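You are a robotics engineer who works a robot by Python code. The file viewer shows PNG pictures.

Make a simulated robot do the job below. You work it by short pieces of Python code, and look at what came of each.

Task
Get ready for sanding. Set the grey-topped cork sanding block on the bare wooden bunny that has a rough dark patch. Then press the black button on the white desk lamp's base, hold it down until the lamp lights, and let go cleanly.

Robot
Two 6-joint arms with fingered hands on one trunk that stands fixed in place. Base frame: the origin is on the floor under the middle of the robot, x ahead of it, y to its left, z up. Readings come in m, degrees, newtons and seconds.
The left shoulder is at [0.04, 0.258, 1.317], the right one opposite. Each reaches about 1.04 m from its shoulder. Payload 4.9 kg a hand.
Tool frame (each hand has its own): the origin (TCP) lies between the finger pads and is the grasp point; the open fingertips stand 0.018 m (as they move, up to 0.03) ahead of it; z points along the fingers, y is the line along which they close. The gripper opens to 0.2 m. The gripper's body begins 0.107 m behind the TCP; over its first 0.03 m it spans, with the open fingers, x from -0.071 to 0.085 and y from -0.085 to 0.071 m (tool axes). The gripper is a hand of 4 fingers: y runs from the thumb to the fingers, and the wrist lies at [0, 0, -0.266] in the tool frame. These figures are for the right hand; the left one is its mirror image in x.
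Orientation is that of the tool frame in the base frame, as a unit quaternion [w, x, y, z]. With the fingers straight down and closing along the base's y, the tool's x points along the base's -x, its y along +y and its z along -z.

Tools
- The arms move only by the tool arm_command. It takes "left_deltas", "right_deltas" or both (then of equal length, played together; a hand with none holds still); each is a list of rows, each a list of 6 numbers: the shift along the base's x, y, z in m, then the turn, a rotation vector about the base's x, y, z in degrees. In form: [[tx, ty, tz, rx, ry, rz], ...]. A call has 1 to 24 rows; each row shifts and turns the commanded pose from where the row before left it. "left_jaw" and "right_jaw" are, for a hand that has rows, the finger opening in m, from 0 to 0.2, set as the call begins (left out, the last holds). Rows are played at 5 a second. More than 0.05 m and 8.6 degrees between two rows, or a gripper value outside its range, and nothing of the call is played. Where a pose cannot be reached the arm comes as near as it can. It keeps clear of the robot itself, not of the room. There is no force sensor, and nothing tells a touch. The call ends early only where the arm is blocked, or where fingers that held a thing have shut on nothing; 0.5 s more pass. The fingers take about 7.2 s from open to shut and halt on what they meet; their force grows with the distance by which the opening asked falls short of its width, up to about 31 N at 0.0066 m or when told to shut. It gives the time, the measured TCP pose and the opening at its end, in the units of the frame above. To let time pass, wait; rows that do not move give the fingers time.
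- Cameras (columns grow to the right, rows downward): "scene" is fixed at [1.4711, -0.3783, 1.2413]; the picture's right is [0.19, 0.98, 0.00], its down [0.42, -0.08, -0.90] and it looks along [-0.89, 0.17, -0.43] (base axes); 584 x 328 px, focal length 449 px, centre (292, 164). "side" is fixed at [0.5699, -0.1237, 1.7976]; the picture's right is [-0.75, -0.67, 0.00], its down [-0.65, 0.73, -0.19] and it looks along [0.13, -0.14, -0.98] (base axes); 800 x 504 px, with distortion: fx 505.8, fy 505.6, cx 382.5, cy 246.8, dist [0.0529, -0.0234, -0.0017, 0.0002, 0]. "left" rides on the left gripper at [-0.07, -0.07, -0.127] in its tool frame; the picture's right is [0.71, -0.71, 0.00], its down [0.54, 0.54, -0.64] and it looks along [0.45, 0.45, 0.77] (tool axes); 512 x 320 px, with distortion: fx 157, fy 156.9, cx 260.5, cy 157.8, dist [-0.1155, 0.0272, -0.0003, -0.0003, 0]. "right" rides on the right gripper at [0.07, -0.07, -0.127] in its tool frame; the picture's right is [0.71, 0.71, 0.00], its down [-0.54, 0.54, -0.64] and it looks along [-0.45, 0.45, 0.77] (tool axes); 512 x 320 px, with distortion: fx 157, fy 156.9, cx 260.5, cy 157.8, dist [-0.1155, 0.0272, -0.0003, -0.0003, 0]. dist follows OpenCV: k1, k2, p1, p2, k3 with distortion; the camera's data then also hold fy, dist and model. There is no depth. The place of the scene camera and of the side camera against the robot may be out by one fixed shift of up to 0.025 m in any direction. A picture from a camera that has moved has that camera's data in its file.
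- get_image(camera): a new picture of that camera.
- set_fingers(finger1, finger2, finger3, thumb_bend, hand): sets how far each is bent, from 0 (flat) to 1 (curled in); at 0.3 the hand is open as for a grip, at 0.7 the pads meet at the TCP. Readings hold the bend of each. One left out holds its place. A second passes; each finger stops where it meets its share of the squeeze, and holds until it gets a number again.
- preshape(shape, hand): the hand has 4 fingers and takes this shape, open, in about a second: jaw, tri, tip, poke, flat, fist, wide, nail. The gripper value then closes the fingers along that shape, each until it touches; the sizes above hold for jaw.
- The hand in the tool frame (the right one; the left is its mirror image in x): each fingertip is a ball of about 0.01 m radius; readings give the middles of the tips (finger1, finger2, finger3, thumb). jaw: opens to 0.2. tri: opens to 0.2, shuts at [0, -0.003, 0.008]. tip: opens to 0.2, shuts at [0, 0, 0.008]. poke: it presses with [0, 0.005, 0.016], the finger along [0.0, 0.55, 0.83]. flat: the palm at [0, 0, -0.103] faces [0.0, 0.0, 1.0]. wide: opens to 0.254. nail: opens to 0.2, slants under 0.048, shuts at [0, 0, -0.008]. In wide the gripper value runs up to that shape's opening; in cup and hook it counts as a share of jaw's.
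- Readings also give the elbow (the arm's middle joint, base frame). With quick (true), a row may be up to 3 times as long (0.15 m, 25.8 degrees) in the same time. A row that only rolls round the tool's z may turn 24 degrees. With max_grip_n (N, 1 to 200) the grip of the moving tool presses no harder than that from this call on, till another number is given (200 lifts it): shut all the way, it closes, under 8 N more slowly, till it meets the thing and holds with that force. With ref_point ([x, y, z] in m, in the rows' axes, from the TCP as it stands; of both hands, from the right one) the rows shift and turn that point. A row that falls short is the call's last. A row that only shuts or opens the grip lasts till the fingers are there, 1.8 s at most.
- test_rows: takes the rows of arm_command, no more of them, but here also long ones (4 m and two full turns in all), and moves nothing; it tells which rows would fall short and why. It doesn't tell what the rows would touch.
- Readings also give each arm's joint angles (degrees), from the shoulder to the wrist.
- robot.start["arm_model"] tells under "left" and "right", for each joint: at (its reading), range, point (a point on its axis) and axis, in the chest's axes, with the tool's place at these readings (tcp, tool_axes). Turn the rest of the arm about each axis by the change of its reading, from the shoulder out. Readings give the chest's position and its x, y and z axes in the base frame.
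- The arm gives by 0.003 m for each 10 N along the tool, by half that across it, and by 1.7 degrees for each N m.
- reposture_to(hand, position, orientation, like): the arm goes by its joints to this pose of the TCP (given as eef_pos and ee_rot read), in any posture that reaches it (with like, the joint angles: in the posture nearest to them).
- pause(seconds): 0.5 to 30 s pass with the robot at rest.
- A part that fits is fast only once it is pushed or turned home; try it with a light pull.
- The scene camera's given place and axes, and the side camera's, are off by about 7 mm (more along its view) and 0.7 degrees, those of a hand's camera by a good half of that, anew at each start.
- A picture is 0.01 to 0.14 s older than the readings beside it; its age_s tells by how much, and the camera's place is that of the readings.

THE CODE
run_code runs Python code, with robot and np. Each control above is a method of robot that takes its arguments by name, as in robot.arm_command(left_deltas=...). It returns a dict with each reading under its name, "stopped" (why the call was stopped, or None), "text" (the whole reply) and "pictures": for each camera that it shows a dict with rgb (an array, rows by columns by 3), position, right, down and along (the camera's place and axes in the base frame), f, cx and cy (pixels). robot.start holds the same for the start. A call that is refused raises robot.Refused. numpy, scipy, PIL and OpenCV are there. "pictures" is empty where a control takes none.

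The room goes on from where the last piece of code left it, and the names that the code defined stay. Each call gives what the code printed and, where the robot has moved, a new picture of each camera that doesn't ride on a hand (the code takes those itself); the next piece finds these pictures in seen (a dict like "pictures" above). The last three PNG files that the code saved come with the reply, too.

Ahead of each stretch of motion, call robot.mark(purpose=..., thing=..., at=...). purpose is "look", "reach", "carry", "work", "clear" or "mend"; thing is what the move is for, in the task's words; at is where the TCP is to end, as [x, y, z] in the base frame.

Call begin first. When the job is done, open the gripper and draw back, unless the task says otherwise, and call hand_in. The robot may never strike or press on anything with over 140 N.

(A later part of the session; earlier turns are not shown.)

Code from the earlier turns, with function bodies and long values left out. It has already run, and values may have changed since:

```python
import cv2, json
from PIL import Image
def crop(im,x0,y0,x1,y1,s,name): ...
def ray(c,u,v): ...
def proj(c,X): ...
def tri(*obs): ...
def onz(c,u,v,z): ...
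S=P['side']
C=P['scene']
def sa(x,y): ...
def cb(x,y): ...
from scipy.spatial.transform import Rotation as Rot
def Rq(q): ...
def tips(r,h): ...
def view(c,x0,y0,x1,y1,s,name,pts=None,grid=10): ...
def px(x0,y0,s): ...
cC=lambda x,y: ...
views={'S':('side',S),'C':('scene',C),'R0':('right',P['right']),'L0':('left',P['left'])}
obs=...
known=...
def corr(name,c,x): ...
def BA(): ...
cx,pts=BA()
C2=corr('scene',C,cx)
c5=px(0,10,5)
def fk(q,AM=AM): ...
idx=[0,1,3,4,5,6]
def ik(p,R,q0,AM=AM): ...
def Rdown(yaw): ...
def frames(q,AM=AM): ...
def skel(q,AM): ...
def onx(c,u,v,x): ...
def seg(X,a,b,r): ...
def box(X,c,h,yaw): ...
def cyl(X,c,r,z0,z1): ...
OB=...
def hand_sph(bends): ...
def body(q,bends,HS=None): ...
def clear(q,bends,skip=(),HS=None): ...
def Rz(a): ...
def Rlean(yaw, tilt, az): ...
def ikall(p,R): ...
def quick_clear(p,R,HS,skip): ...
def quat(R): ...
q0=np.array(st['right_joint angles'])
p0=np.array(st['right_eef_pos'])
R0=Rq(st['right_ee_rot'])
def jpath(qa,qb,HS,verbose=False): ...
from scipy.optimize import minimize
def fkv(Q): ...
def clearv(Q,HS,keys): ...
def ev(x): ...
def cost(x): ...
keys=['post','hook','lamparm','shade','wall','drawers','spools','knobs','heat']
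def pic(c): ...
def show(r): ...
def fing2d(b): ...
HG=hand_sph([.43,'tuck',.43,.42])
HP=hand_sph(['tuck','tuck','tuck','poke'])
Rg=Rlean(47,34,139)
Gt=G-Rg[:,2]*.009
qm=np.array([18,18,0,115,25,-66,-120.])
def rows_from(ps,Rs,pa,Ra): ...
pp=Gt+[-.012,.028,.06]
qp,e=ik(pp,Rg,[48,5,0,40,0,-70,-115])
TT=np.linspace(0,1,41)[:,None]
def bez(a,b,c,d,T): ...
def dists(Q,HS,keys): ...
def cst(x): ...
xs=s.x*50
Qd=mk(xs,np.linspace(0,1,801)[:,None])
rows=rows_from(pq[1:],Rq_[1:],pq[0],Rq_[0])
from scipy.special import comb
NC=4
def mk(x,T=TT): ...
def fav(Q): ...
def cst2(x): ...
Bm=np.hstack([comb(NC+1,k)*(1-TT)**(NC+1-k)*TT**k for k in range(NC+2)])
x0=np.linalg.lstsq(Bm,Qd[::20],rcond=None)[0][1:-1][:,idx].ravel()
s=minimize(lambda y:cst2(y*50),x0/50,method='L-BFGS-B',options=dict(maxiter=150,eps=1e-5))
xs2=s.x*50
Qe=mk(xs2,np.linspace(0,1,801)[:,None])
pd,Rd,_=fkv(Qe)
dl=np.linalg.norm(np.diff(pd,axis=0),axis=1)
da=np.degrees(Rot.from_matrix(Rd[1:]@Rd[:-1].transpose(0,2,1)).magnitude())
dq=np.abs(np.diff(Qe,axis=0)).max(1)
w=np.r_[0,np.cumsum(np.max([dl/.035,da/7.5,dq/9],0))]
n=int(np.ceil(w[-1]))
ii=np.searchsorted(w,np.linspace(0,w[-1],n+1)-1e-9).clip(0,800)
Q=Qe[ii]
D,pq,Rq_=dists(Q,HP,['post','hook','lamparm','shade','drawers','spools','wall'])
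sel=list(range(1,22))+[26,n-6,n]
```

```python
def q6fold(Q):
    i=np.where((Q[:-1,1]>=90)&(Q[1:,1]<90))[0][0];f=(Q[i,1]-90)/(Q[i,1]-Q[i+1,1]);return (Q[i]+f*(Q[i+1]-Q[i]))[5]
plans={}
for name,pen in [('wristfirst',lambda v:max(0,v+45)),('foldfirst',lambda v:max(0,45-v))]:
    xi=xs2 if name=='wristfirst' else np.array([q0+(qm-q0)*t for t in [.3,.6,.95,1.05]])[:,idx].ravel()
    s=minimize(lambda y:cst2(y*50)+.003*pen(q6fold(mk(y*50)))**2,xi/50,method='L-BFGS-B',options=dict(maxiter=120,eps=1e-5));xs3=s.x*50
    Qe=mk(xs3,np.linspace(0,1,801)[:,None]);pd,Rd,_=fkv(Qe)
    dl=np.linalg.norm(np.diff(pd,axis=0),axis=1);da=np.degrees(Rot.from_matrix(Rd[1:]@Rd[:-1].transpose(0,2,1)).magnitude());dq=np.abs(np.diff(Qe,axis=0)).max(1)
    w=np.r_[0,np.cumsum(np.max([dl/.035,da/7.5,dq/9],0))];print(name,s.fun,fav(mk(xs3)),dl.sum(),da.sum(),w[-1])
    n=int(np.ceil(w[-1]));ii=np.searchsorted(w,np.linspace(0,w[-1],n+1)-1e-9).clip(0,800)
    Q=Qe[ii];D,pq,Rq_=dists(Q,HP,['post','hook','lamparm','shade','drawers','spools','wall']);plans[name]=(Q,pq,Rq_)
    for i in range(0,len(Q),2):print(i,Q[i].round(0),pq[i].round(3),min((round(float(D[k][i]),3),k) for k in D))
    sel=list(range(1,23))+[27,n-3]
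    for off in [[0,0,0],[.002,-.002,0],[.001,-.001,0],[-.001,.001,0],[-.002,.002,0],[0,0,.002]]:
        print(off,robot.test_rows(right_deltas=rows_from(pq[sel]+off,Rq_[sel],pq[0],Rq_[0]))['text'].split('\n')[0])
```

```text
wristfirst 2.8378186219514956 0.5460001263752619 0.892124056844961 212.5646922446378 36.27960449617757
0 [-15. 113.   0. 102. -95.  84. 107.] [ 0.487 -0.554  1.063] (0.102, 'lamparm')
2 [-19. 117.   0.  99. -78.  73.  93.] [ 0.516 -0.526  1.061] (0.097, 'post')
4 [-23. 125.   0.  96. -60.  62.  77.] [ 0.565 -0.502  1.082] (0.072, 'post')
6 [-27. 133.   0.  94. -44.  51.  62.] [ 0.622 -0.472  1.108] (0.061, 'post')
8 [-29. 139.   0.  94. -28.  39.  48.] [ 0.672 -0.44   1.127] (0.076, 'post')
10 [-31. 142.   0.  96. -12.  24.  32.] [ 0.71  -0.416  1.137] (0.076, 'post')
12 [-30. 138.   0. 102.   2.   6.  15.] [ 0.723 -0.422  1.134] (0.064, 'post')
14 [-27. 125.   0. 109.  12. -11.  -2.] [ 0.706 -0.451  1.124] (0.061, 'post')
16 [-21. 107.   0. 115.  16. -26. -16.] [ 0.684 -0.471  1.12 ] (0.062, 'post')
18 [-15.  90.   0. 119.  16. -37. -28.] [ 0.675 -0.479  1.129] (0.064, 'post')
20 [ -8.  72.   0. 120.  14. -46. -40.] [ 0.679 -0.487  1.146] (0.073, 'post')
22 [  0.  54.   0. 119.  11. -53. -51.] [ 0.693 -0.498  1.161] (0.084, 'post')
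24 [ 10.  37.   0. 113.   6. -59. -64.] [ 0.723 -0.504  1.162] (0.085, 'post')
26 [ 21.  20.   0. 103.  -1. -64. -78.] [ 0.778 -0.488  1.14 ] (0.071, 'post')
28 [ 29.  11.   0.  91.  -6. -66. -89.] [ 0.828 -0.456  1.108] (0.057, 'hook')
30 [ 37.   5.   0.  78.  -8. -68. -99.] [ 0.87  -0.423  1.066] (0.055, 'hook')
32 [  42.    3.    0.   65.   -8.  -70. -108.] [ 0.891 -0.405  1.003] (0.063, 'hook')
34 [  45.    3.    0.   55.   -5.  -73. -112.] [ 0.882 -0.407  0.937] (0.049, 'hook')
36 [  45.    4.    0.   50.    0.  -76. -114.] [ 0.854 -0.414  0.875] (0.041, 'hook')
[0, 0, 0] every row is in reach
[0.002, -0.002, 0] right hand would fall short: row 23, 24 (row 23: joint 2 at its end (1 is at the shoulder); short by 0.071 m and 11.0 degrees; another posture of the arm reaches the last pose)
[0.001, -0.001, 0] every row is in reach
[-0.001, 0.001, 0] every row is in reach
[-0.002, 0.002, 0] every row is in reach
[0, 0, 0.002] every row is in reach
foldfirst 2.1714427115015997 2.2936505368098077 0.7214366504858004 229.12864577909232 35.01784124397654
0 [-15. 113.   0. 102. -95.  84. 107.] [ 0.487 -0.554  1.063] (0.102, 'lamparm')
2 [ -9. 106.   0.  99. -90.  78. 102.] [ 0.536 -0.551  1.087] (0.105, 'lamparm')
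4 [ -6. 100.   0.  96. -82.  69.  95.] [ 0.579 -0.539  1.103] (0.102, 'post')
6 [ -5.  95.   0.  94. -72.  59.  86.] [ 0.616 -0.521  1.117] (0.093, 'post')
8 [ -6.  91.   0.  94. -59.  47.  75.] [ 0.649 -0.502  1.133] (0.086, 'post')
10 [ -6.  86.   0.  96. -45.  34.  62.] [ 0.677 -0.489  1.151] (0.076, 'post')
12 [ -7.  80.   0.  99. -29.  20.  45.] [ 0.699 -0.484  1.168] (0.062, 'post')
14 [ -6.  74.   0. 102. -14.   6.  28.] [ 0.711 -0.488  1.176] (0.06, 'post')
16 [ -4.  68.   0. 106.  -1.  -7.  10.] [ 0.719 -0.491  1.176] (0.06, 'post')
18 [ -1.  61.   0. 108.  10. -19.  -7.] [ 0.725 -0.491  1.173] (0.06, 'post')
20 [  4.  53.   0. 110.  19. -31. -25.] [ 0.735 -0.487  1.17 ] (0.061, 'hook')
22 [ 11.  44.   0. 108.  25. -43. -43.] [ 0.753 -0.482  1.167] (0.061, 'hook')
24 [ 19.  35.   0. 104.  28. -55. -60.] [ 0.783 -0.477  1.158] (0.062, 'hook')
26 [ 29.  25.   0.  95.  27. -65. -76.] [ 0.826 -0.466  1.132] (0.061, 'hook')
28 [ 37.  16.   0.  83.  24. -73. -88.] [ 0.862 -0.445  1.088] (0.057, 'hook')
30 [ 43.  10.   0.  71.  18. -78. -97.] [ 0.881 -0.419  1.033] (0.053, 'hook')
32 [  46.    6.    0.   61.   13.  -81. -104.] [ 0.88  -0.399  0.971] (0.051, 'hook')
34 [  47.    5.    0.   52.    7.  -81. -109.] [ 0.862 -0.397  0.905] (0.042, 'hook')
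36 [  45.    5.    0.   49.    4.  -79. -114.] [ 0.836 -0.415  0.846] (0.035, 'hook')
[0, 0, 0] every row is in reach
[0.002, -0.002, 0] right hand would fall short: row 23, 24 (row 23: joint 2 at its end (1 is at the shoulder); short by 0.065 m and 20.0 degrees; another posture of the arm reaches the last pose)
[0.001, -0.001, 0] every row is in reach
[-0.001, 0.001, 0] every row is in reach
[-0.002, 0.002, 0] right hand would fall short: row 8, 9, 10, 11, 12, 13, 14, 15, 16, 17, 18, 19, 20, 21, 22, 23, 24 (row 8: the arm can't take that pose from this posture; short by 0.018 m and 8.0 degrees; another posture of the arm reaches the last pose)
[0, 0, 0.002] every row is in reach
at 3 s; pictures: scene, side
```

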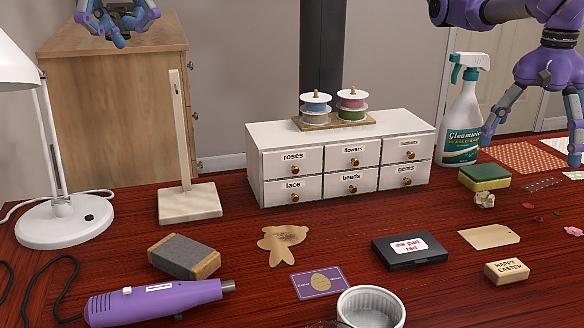

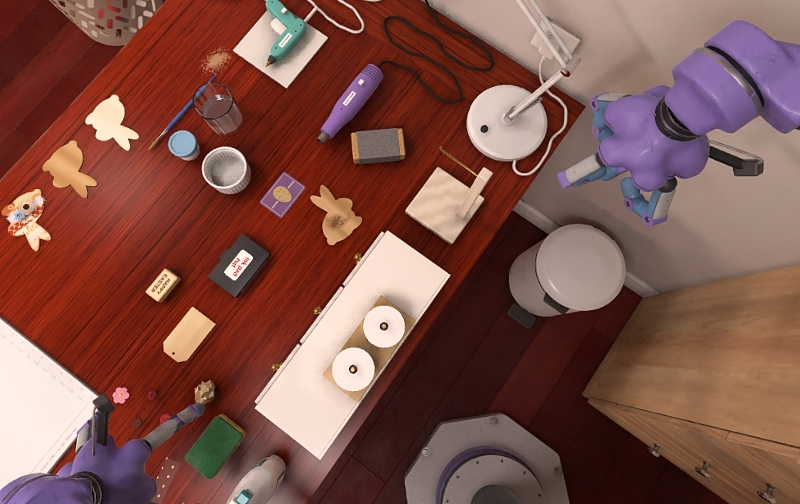

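```python
Q,pq,Rq_=plans['foldfirst']
rows=rows_from(pq[1:],Rq_[1:],pq[0],Rq_[0])
robot.mark(purpose='reach',thing='grey-topped cork sanding block',at=[float(v) for v in Gt])
r=robot.arm_command(right_deltas=rows[:24]);show(r);print(Q[24],pq[24])
h=pic('right');view(corr('right',h,cx),0,0,512,320,2,'a.png',None,grid=0)
```

```text
{'stopped': None, 'time_s': 8.4, 'right_eef_pos': [0.7816, -0.4751, 1.1572], 'right_ee_rot': [0.618, 0.019, 0.781, -0.085], 'right_width': 0.0, 'right_shape': 'poke', 'right_bend': [0.75, 0.75, 0.75, 0.8], 'right_fingertips': [[0.0355, 0.0006, -0.0389], [-0.0002, 0.0335, -0.0395], [-0.0349, 0.0002, -0.039], [-0.0002, -0.0016, 0.0079]], 'right_joint angles': [19.1, 34.6, 0.0, 104.1, 27.8, -54.4, -60.0], 'right_elbow': [0.1712, -0.4715, 1.035], "right joints allow a turn about the tool's z of": [230.0, -110.0]}
[ 19.2636  34.7788   0.     103.7791  28.1237 -54.5751 -59.9832] [ 0.7832 -0.4773  1.158 ]
at 8 s; pictures: scene, side, a.png
```

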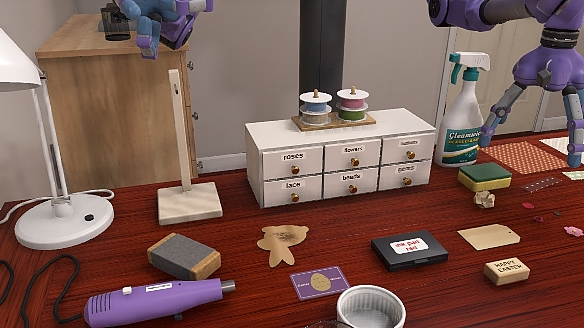

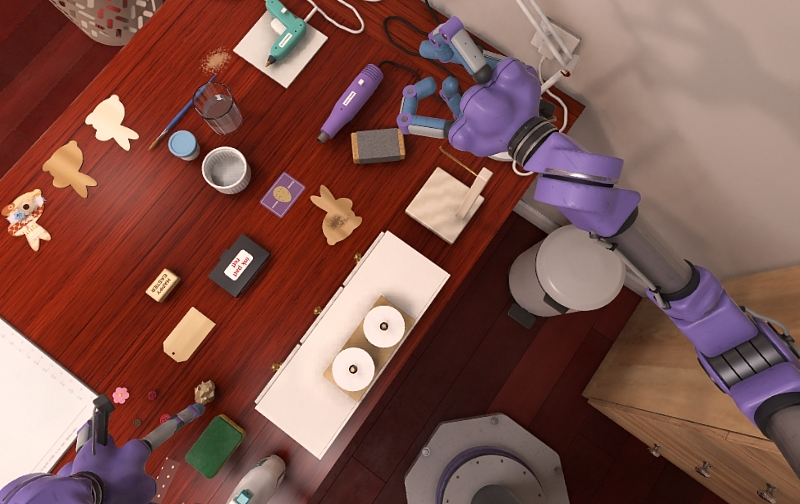

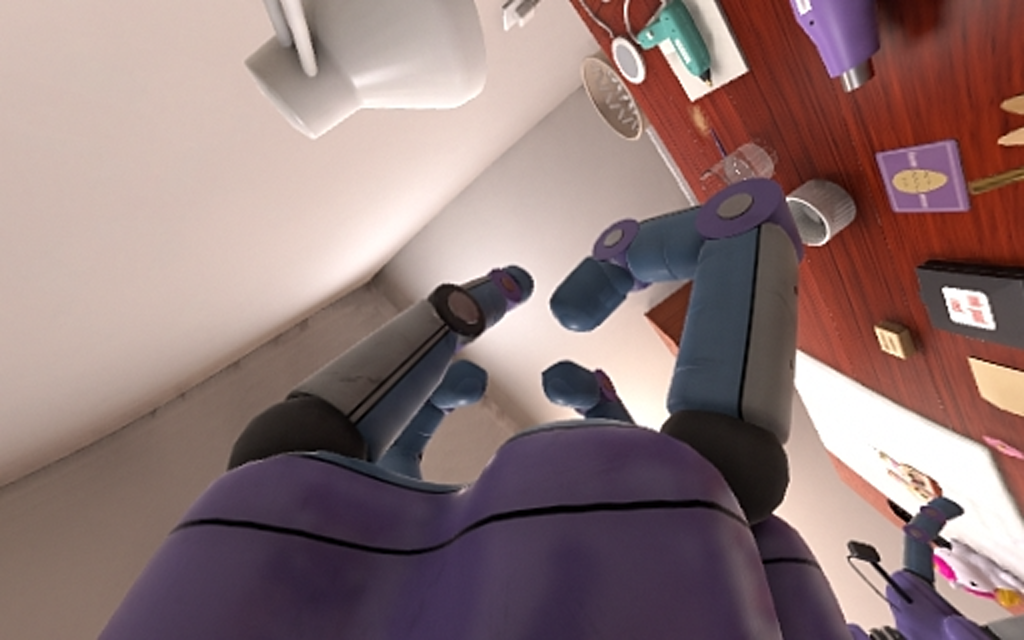

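```python
r1=r;H1=h;H1c=corr('right',h,cx)
def overlay(c,q,HS,x0,y0,x1,y1,s,name):
    im=view(c,x0,y0,x1,y1,s,None);X,rr,nm=body(np.array(q),None,HS)
    uv=proj(c,X);d=(X-c['position'])@c['along']
    for (u,v),a,b in zip(uv,rr,d): cv2.circle(im,(int((u-x0+.5)*s),int((v-y0+.5)*s)),int(a/b*c['f']*s),(0,255,0),1)
    Image.fromarray(im).save(name)
overlay(corr('side',seen['side'],cx),r['right_joint angles'],HP,380,0,800,440,3,'a.png')
h2=px(0,0,2)
print('shade rim',tri((H1c,*h2(478,95)),(C2,*c5(207,372))))
for uv in [(247,62),(313,138),(312,72),(360,108),(478,95),(483,30)]:
    o,d=ray(H1c,*h2(*uv));print(uv,[ (o+d*(y-o[1])/d[1]).round(3) for y in(-.6,-.63,-.66)])
D,_,_=dists(Q[24:],HG,keys);print({k:v.round(3) for k,v in D.items()})
```

```text
shade rim (array([ 0.9145, -0.5769,  1.0945]), [0.0029656945510758725, 0.002965694551076262])
(247, 62) [array([ 0.744, -0.6  ,  1.161]), array([ 0.79 , -0.63 ,  1.175]), array([ 0.837, -0.66 ,  1.189])]
(313, 138) [array([ 0.807, -0.6  ,  1.183]), array([ 0.879, -0.63 ,  1.207]), array([ 0.95, -0.66,  1.23])]
(312, 72) [array([ 0.772, -0.6  ,  1.154]), array([ 0.829, -0.63 ,  1.165]), array([ 0.887, -0.66 ,  1.176])]
(360, 108) [array([ 0.827, -0.6  ,  1.158]), array([ 0.906, -0.63 ,  1.172]), array([ 0.985, -0.66 ,  1.185])]
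(478, 95) [array([ 1.029, -0.6  ,  1.086]), array([ 1.189, -0.63 ,  1.07 ]), array([ 1.35 , -0.66 ,  1.054])]
(483, 30) [array([ 0.884, -0.6  ,  1.071]), array([ 0.986, -0.63 ,  1.049]), array([ 1.088, -0.66 ,  1.027])]
{'post': array([0.083, 0.088, 0.093, 0.099, 0.104, 0.109, 0.114, 0.117, 0.118,
       0.116, 0.108, 0.096, 0.081]), 'hook': array([0.062, 0.062, 0.06 , 0.058, 0.057, 0.055, 0.053, 0.052, 0.051,
       0.046, 0.042, 0.042, 0.035]), 'lamparm': array([0.09 , 0.09 , 0.094, 0.103, 0.118, 0.134, 0.143, 0.154, 0.166,
       0.177, 0.184, 0.188, 0.188]), 'shade': array([0.053, 0.042, 0.036, 0.038, 0.045, 0.059, 0.074, 0.089, 0.106,
       0.123, 0.127, 0.13 , 0.133]), 'wall': array([0.225, 0.228, 0.234, 0.244, 0.256, 0.27 , 0.284, 0.298, 0.31 ,
       0.318, 0.321, 0.319, 0.31 ]), 'drawers': array([0.248, 0.248, 0.244, 0.229, 0.211, 0.192, 0.17 , 0.148, 0.123,
       0.1  , 0.081, 0.067, 0.049]), 'spools': array([0.284, 0.28 , 0.269, 0.249, 0.227, 0.206, 0.188, 0.171, 0.155,
       0.141, 0.127, 0.115, 0.106]), 'knobs': array([0.311, 0.304, 0.289, 0.27 , 0.25 , 0.227, 0.202, 0.177, 0.15 ,
       0.125, 0.106, 0.099, 0.101]), 'heat': array([0.31 , 0.295, 0.278, 0.257, 0.236, 0.215, 0.195, 0.176, 0.159,
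       0.14 , 0.103, 0.073, 0.053])}
at 8 s; pictures: a.png
```

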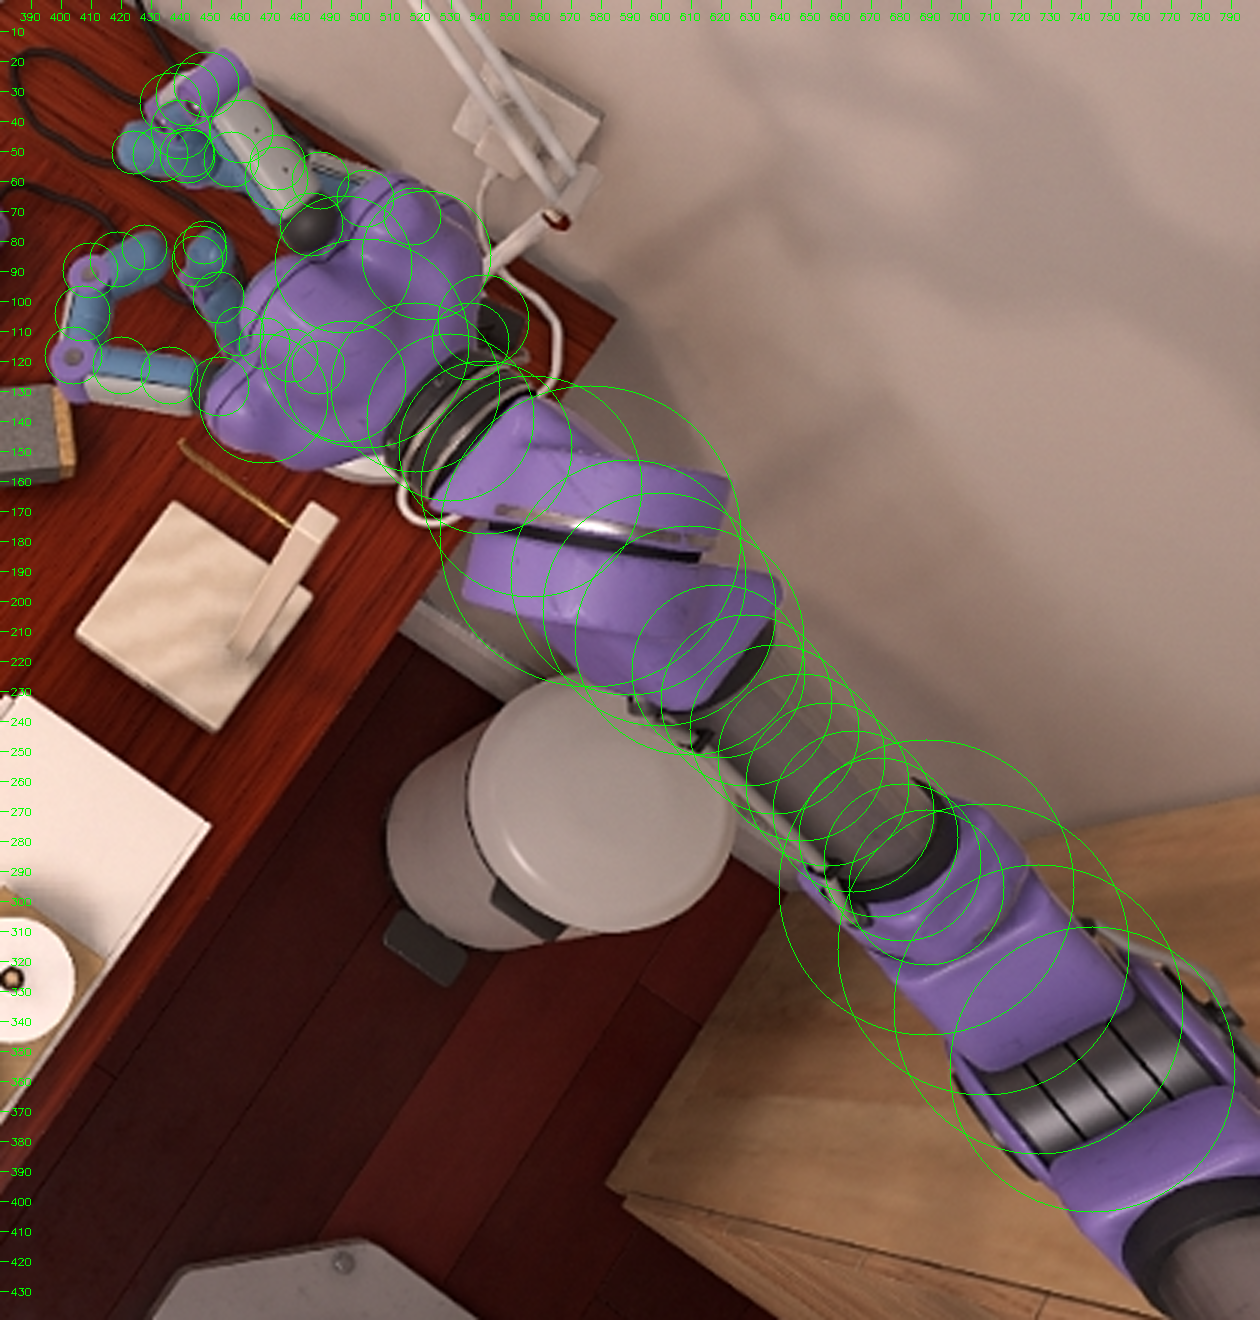

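```python
print(robot.test_rows(right_deltas=rows[24:])['text'])
r=robot.arm_command(right_deltas=rows[24:]);show(r);print(Q[-1],pq[-1])
cmd_p=pq[-1]+[-.0013,.0014,0];cmd_R=Rq_[-1].copy()
if r['stopped'] is None and np.linalg.norm(r['right_eef_pos']-cmd_p)<.005:
    r=robot.set_fingers(finger1=.41,finger3=.41,thumb_bend=.45,hand='right');show(r)
h=pic('right');hc=corr('right',h,cx)
view(hc,0,0,512,320,3,'a.png',[pts[k] for k in['gNE','gNW','gSW','gSE','gC','button','ear1','ear2','sa','sb']],grid=0)
```

```text
every row is in reach
right fingertips at the last pose, as now bent (base frame): [[0.795, -0.426, 0.877], [0.798, -0.381, 0.859], [0.842, -0.375, 0.879], [0.839, -0.418, 0.84]]
{'stopped': None, 'time_s': 11.2, 'right_eef_pos': [0.8356, -0.4158, 0.8447], 'right_ee_rot': [0.128, -0.382, 0.876, -0.264], 'right_width': 0.0, 'right_shape': 'poke', 'right_bend': [0.75, 0.75, 0.75, 0.8], 'right_fingertips': [[0.0355, 0.0006, -0.0389], [-0.0002, 0.0335, -0.0395], [-0.0349, 0.0002, -0.039], [-0.0002, -0.0016, 0.0079]], 'right_joint angles': [44.3, 5.3, 0.0, 49.2, 4.5, -78.8, -114.3], 'right_elbow': [0.321, -0.2918, 1.0742], "right joints allow a turn about the tool's z of": [280.0, -50.0]}
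[  44.6918    5.1039    0.       48.5493    4.2192  -78.9612 -114.0746] [ 0.8357 -0.4147  0.8465]
{'stopped': None, 'time_s': 12.6, 'right_eef_pos': [0.8357, -0.4158, 0.8447], 'right_ee_rot': [0.128, -0.381, 0.877, -0.265], 'right_width': 0.0627, 'right_shape': 'fingers', 'right_bend': [0.63, 0.75, 0.64, 0.33], 'right_fingertips': [[0.0428, -0.0002, -0.0206], [-0.0002, 0.0335, -0.0395], [-0.0427, -0.0003, -0.02], [-0.0004, -0.0533, 0.0158]], 'right_joint angles': [44.3, 5.2, 0.0, 49.1, 4.5, -78.9, -114.2], 'right_elbow': [0.321, -0.2918, 1.0742]}
at 13 s; pictures: scene, side, a.png
```

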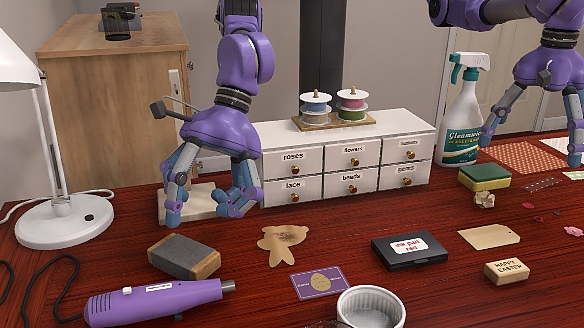

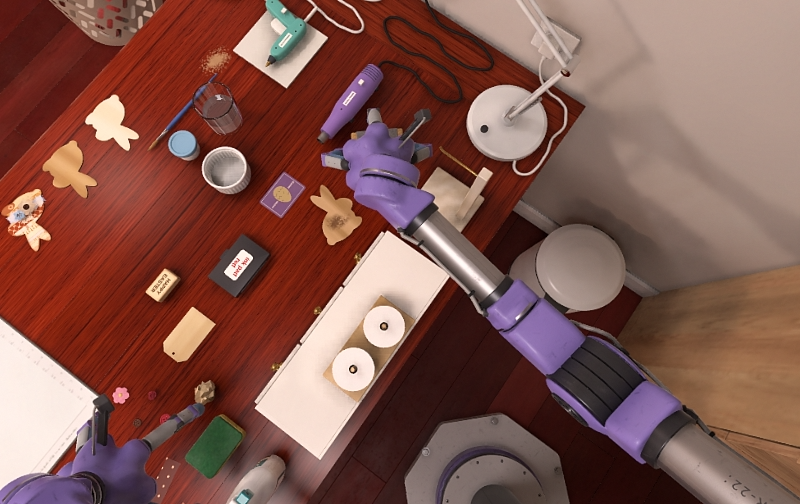

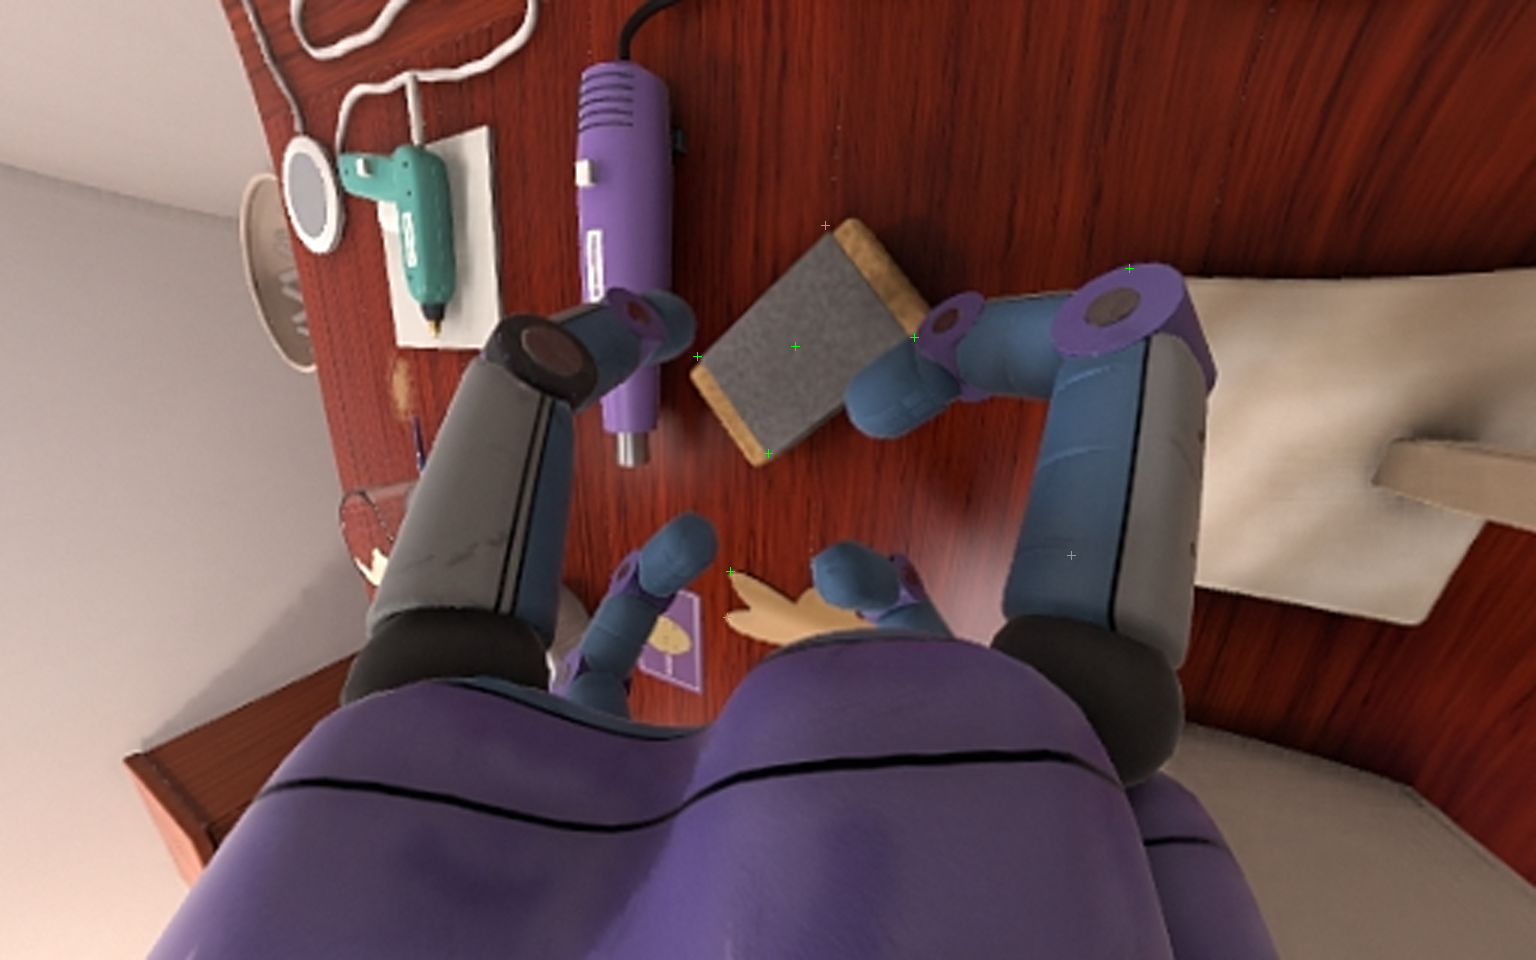

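```python
H2=h;r2=r
r=robot.pause(seconds=.5);show(r)
h=pic('right');hc=corr('right',h,cx)
view(hc,100,40,420,260,4,'a.png',tips(r,'right'),grid=0)
view(corr('scene',pic('scene'),cx),140,80,300,290,6,'b.png',tips(r,'right'))
```

```text
{'stopped': None, 'time_s': 13.1, 'right_eef_pos': [0.8357, -0.4158, 0.8447], 'right_ee_rot': [0.128, -0.381, 0.877, -0.265], 'right_width': 0.0781, 'right_shape': 'fingers', 'right_bend': [0.59, 0.75, 0.59, 0.48], 'right_fingertips': [[0.0485, 0.0, -0.0117], [-0.0002, 0.0335, -0.0395], [-0.0487, -0.0004, -0.0118], [0.0, -0.0753, 0.0116]], 'right_joint angles': [44.3, 5.2, 0.0, 49.1, 4.5, -78.9, -114.2], 'right_elbow': [0.321, -0.2918, 1.0742]}
at 13 s; pictures: scene, side, a.png, b.png
```

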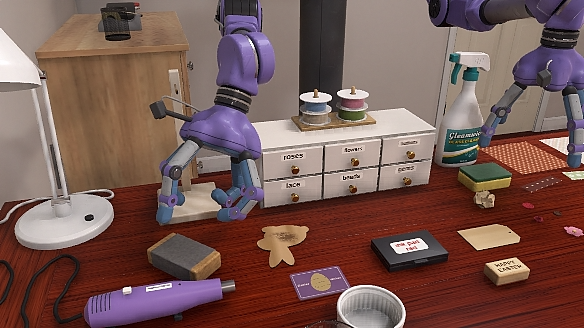

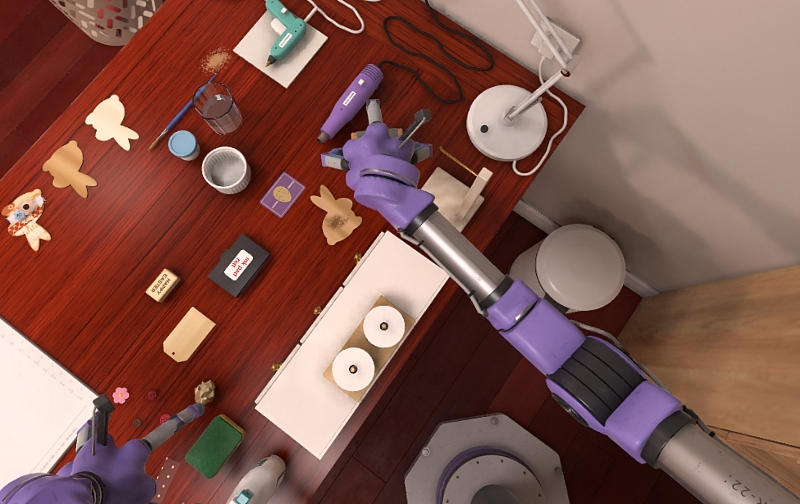

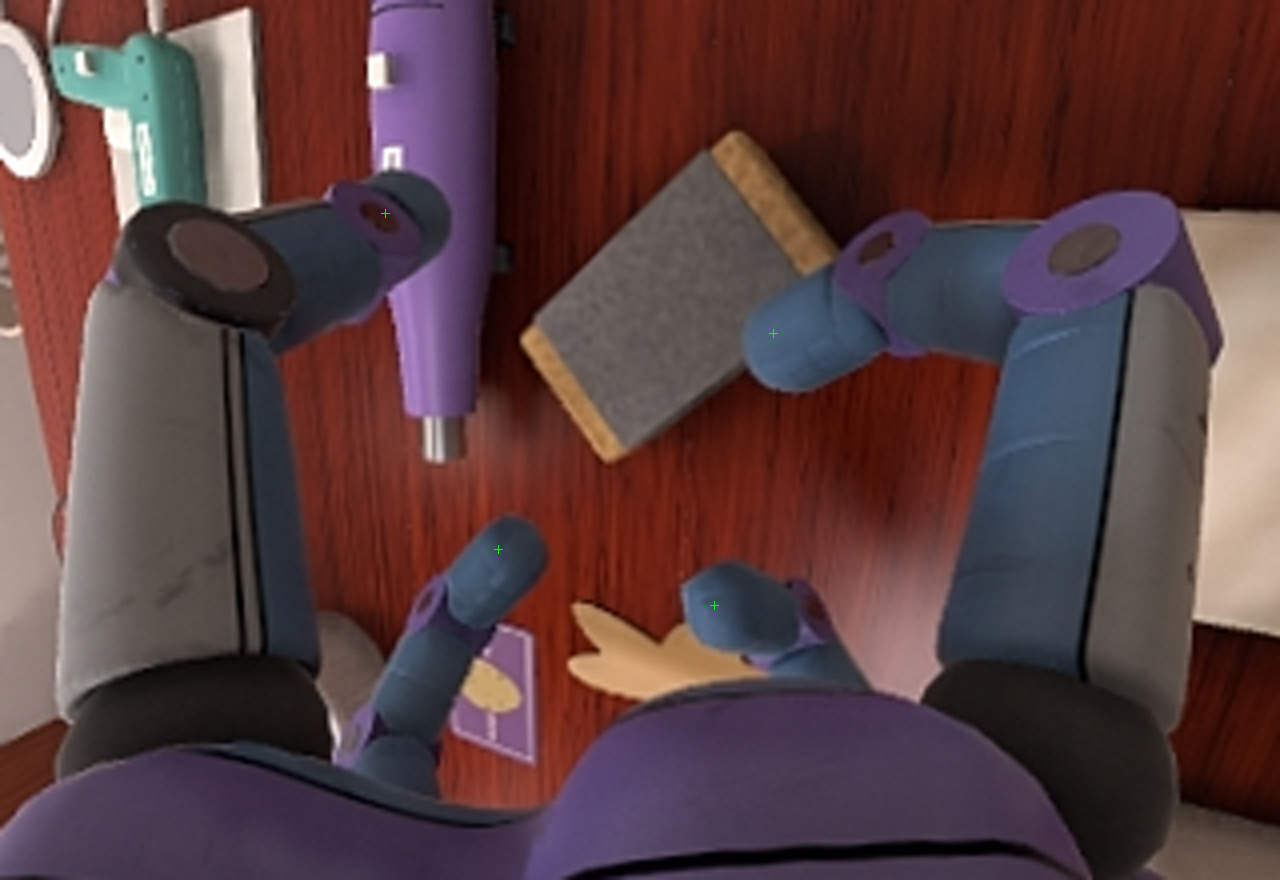

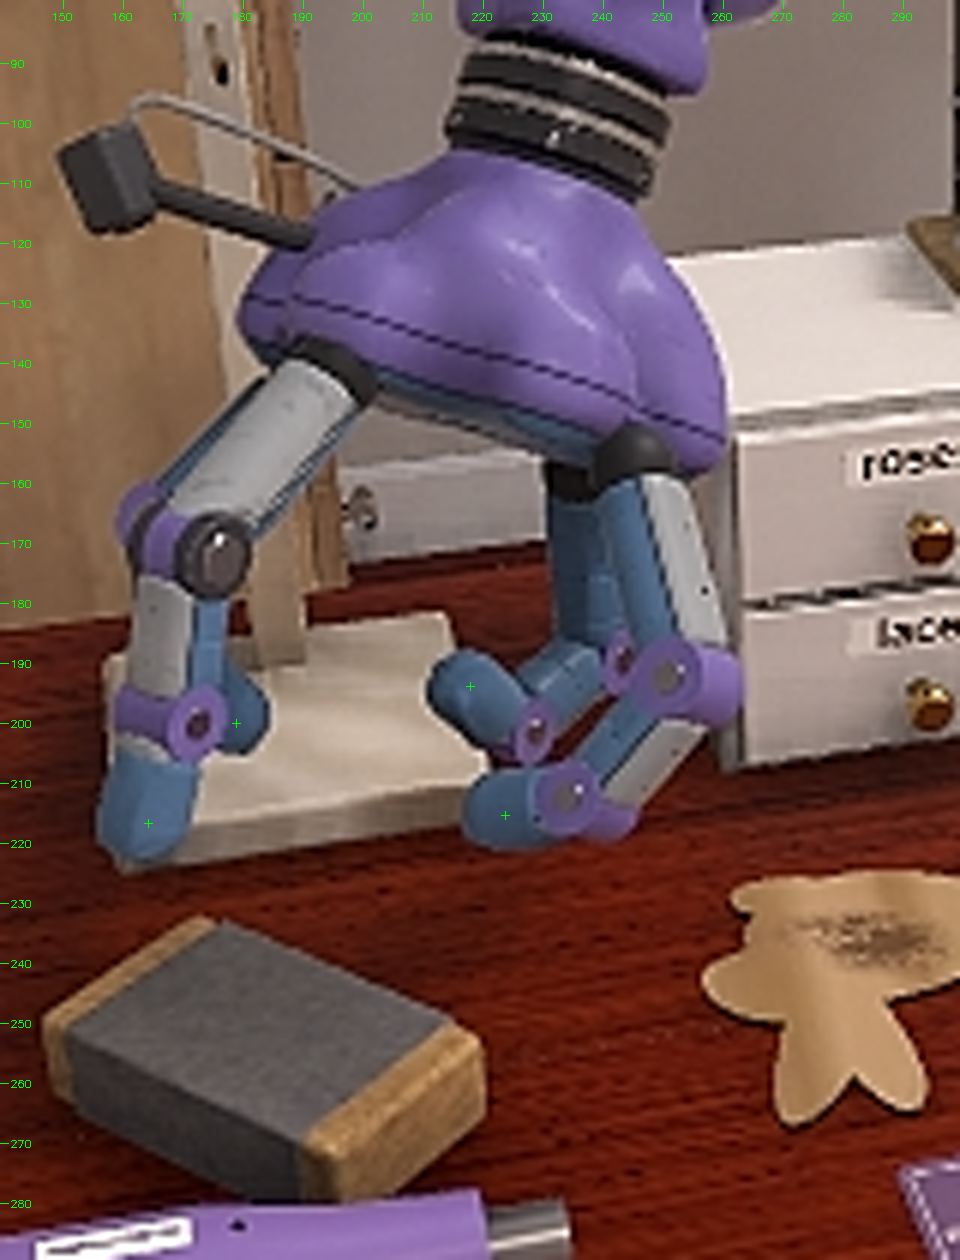

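```python
h4=px(100,40,4);h3=px(0,0,3)
views['R2']=('right',h)
for k,uv in {'gNE':h4(707,150),'gNW':h4(533,321),'gSW':h4(627,448),'ear1':h4(573,605),'ear2':h4(568,665),'notch':h4(599,651),'heat sw':h4(377,69),'sc':h3(1418,625)}.items(): obs[k]['R2']=uv
Tt=tips(r,'right');c6b=px(140,80,6)
known+=[('C',Tt[3],c6b(143,818)),('C',Tt[2],c6b(503,808)),('C',Tt[1],c6b(466,688))]
cx,pts=BA()
S2=corr('side',S,cx);C2=corr('scene',C,cx)
r=robot.pause(seconds=1.8);show(r)
h=pic('right');hc=corr('right',h,cx)
view(hc,200,60,340,170,9,'a.png',[pts[k] for k in['gNE','gNW','gSW','gSE','gC']])
```

```text
cost 24.50814031055004 217 1.635091345404638
[[ 0.0009 -0.0016  0.0027 -0.0019  0.0095  0.0064]
 [ 0.0011 -0.0001  0.0011 -0.007   0.0021 -0.002 ]
 [ 0.0027  0.0036 -0.003  -0.0027  0.0078 -0.003 ]
 [ 0.0018 -0.0036  0.0015 -0.0008 -0.0003 -0.0001]] [ 0.0028 -0.0073 -0.0055]
button [ 0.7053 -0.6204  0.7817] [0.0011 0.001  0.0013]
ear1 [ 0.8867 -0.3044  0.7614] [0.0009 0.0007 0.0011]
ear2 [ 0.8866 -0.2697  0.7607] [0.0009 0.0008 0.0011]
notch [ 0.87   -0.2845  0.762 ] [0.0009 0.0008 0.0011]
neck [ 0.8356 -0.2691  0.7607] [0.0011 0.0008 0.0013]
neck2 [ 0.841  -0.2993  0.7617] [0.0011 0.0008 0.0013]
gNE [ 0.8431 -0.4968  0.7874] [0.0008 0.0007 0.0011]
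gNW [ 0.903  -0.4336  0.7867] [0.0009 0.0007 0.001 ]
gSW [ 0.8581 -0.3931  0.7868] [0.0008 0.0007 0.001 ]
gSE [ 0.7991 -0.4566  0.7885] [0.0011 0.0008 0.0013]
gC [ 0.8509 -0.4454  0.7873] [0.0011 0.0008 0.0012]
sa [ 0.7256 -0.4941  0.7738] [0.0011 0.0009 0.0013]
sb [ 0.7146 -0.3762  0.7726] [0.0011 0.0009 0.0014]
sc [ 0.5993 -0.3876  0.7765] [0.0009 0.0007 0.0013]
sd [ 0.6098 -0.5049  0.7758] [0.001  0.0009 0.0014]
post [ 0.6237 -0.4444  1.028 ] [0.001  0.0007 0.0009]
heat sw [ 0.96   -0.5152  0.8127] [0.0009 0.0007 0.0009]
drawer [ 0.6987 -0.2985  0.8898] [0.0009 0.0008 0.0011]
flower [0.8868 0.2637 0.7607] [0.0009 0.001  0.0015]
b1 [0.8408 0.2237 0.7637] [0.0009 0.0009 0.0015]
b2 [0.8257 0.277  0.7611] [0.0009 0.0011 0.0016]
b3 [0.7893 0.239  0.7618] [0.0009 0.001  0.0016]
dot [0.7372 0.2854 0.7594] [0.001  0.0012 0.0018]
dot2 [0.7181 0.2886 0.7599] [0.0011 0.0012 0.0018]
paper [0.659  0.3195 0.7589] [0.0025 0.0023 0.0029]
paper2 [0.4958 0.4449 0.7663] [0.0096 0.0081 0.0063]
{'stopped': None, 'time_s': 14.9, 'right_eef_pos': [0.8357, -0.4159, 0.8447], 'right_ee_rot': [0.128, -0.381, 0.877, -0.265], 'right_width': 0.0903, 'right_shape': 'fingers', 'right_bend': [0.43, 0.75, 0.43, 0.45], 'right_fingertips': [[0.0766, 0.0008, 0.0066], [-0.0002, 0.0335, -0.0395], [-0.0762, 0.0, 0.0072], [0.0, -0.0719, 0.0089]], 'right_joint angles': [44.3, 5.3, 0.0, 49.1, 4.5, -78.9, -114.2], 'right_elbow': [0.321, -0.2918, 1.0742]}
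at 15 s; pictures: scene, side, a.png
```

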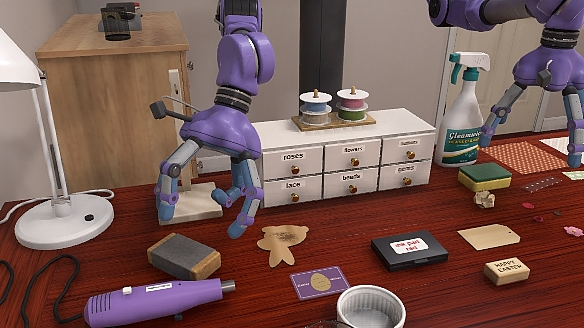

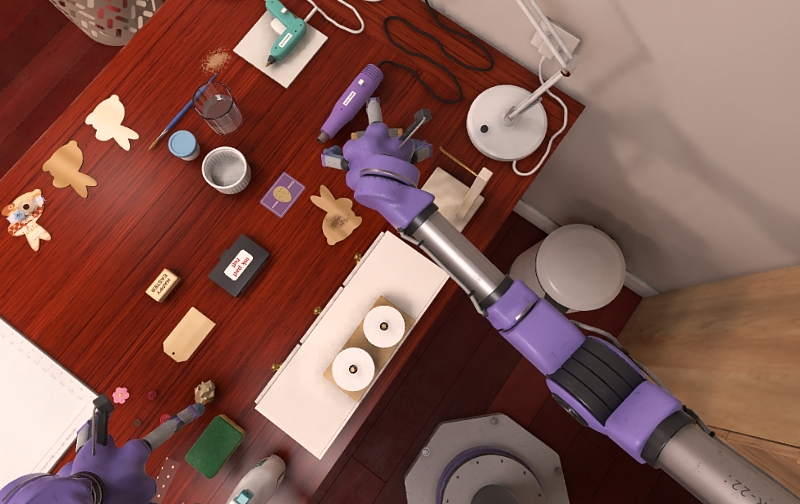

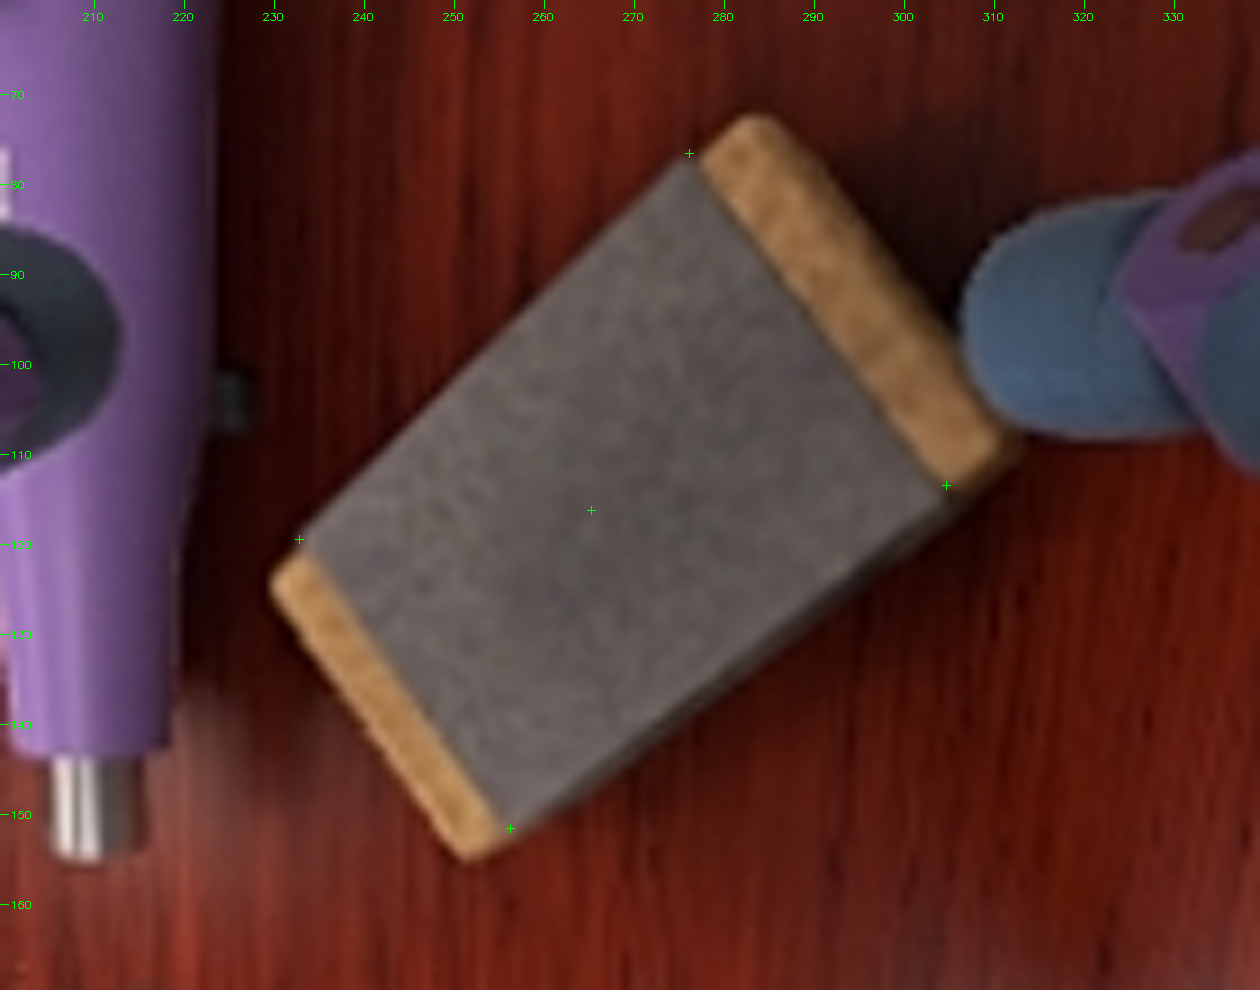

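```python
from scipy.spatial.transform import Slerp
def track(ps,Rs,q):
    out=[]
    for p_,R_ in zip(ps,Rs):
        q,e=ik(p_,R_,q);out.append(q)
        if e>.5: print('ik err',e,p_)
    return np.array(out)
def play(ps,Rs,**kw):
    global cmd_p,cmd_R
    rows=rows_from(ps,Rs,cmd_p,cmd_R)
    r=robot.arm_command(right_deltas=rows,**kw);show(r)
    cmd_p,cmd_R=np.array(ps[-1]),np.array(Rs[-1]);print('err',np.array(r['right_eef_pos'])-cmd_p,np.degrees(Rot.from_matrix(Rq(r['right_ee_rot'])@cmd_R.T).as_rotvec()))
    return r
cmd_p=np.array(r['right_eef_pos'])
G=np.array([.8508,-.4451,.7765]);Gt=G-Rg[:,2]*.008
ts=np.array([.2,.42,.62,.8,.93,1])
ps=[np.r_[cmd_p[:2]+(Gt-cmd_p)[:2]*(1-(1-t)**1.5),cmd_p[2]+(Gt-cmd_p)[2]*t] for t in ts];Rs=[Rg]*len(ps)
Qx=track(ps,Rs,r['right_joint angles']);c=clearv(Qx,HG,keys);print(Qx[-1],c[:4])
t=robot.test_rows(right_deltas=rows_from(ps,Rs,cmd_p,cmd_R))['text'];print(t)
assert c[0][0]>.012 and t.startswith('every')
robot.mark(purpose='reach',thing='grey-topped cork sanding block',at=[float(v) for v in Gt])
r=play(ps,Rs);print(tips(r,'right'))
h=pic('right');hc=corr('right',h,cx)
view(hc,100,40,420,260,4,'a.png',[pts[k] for k in['gNE','gNW','gSW','gSE','gC']],grid=0)
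view(corr('scene',pic('scene'),cx),120,160,280,300,7,'b.png',tips(r,'right'))
```

```text
[  52.8258    6.6224    0.       24.7562   -3.9106  -60.1161 -116.2365] [(0.0188, 'heat', 'f2_6', 5), (0.02928, 'hook', 'wrist', 5), (0.05162, 'drawers', 'lobe', 0), (0.05565, 'post', 'fore', 5)]
every row is in reach
right fingertips at the last pose, as now bent (base frame): [[0.797, -0.5, 0.777], [0.81, -0.407, 0.798], [0.902, -0.387, 0.78], [0.893, -0.485, 0.818]]
{'stopped': None, 'time_s': 16.5, 'right_eef_pos': [0.8474, -0.4395, 0.7843], 'right_ee_rot': [0.128, -0.38, 0.877, -0.265], 'right_width': 0.0938, 'right_shape': 'fingers', 'right_bend': [0.41, 0.75, 0.41, 0.45], 'right_fingertips': [[0.0817, 0.0007, 0.0076], [-0.0002, 0.0335, -0.0395], [-0.0817, 0.001, 0.0079], [0.0, -0.0719, 0.0089]], 'right_joint angles': [52.1, 6.5, 0.0, 26.2, -3.5, -60.7, -116.2], 'right_elbow': [0.3562, -0.3017, 1.118], "right joints allow a turn about the tool's z of": [280.0, -50.0]}
err [-0.      0.0027  0.0012] [ 0.0011 -0.3025 -0.0853]
[[ 0.7948 -0.5019  0.7757]
 [ 0.8107 -0.4057  0.7981]
 [ 0.9056 -0.3818  0.7791]
 [ 0.8942 -0.4838  0.8174]]
at 17 s; pictures: scene, side, a.png, b.png
```

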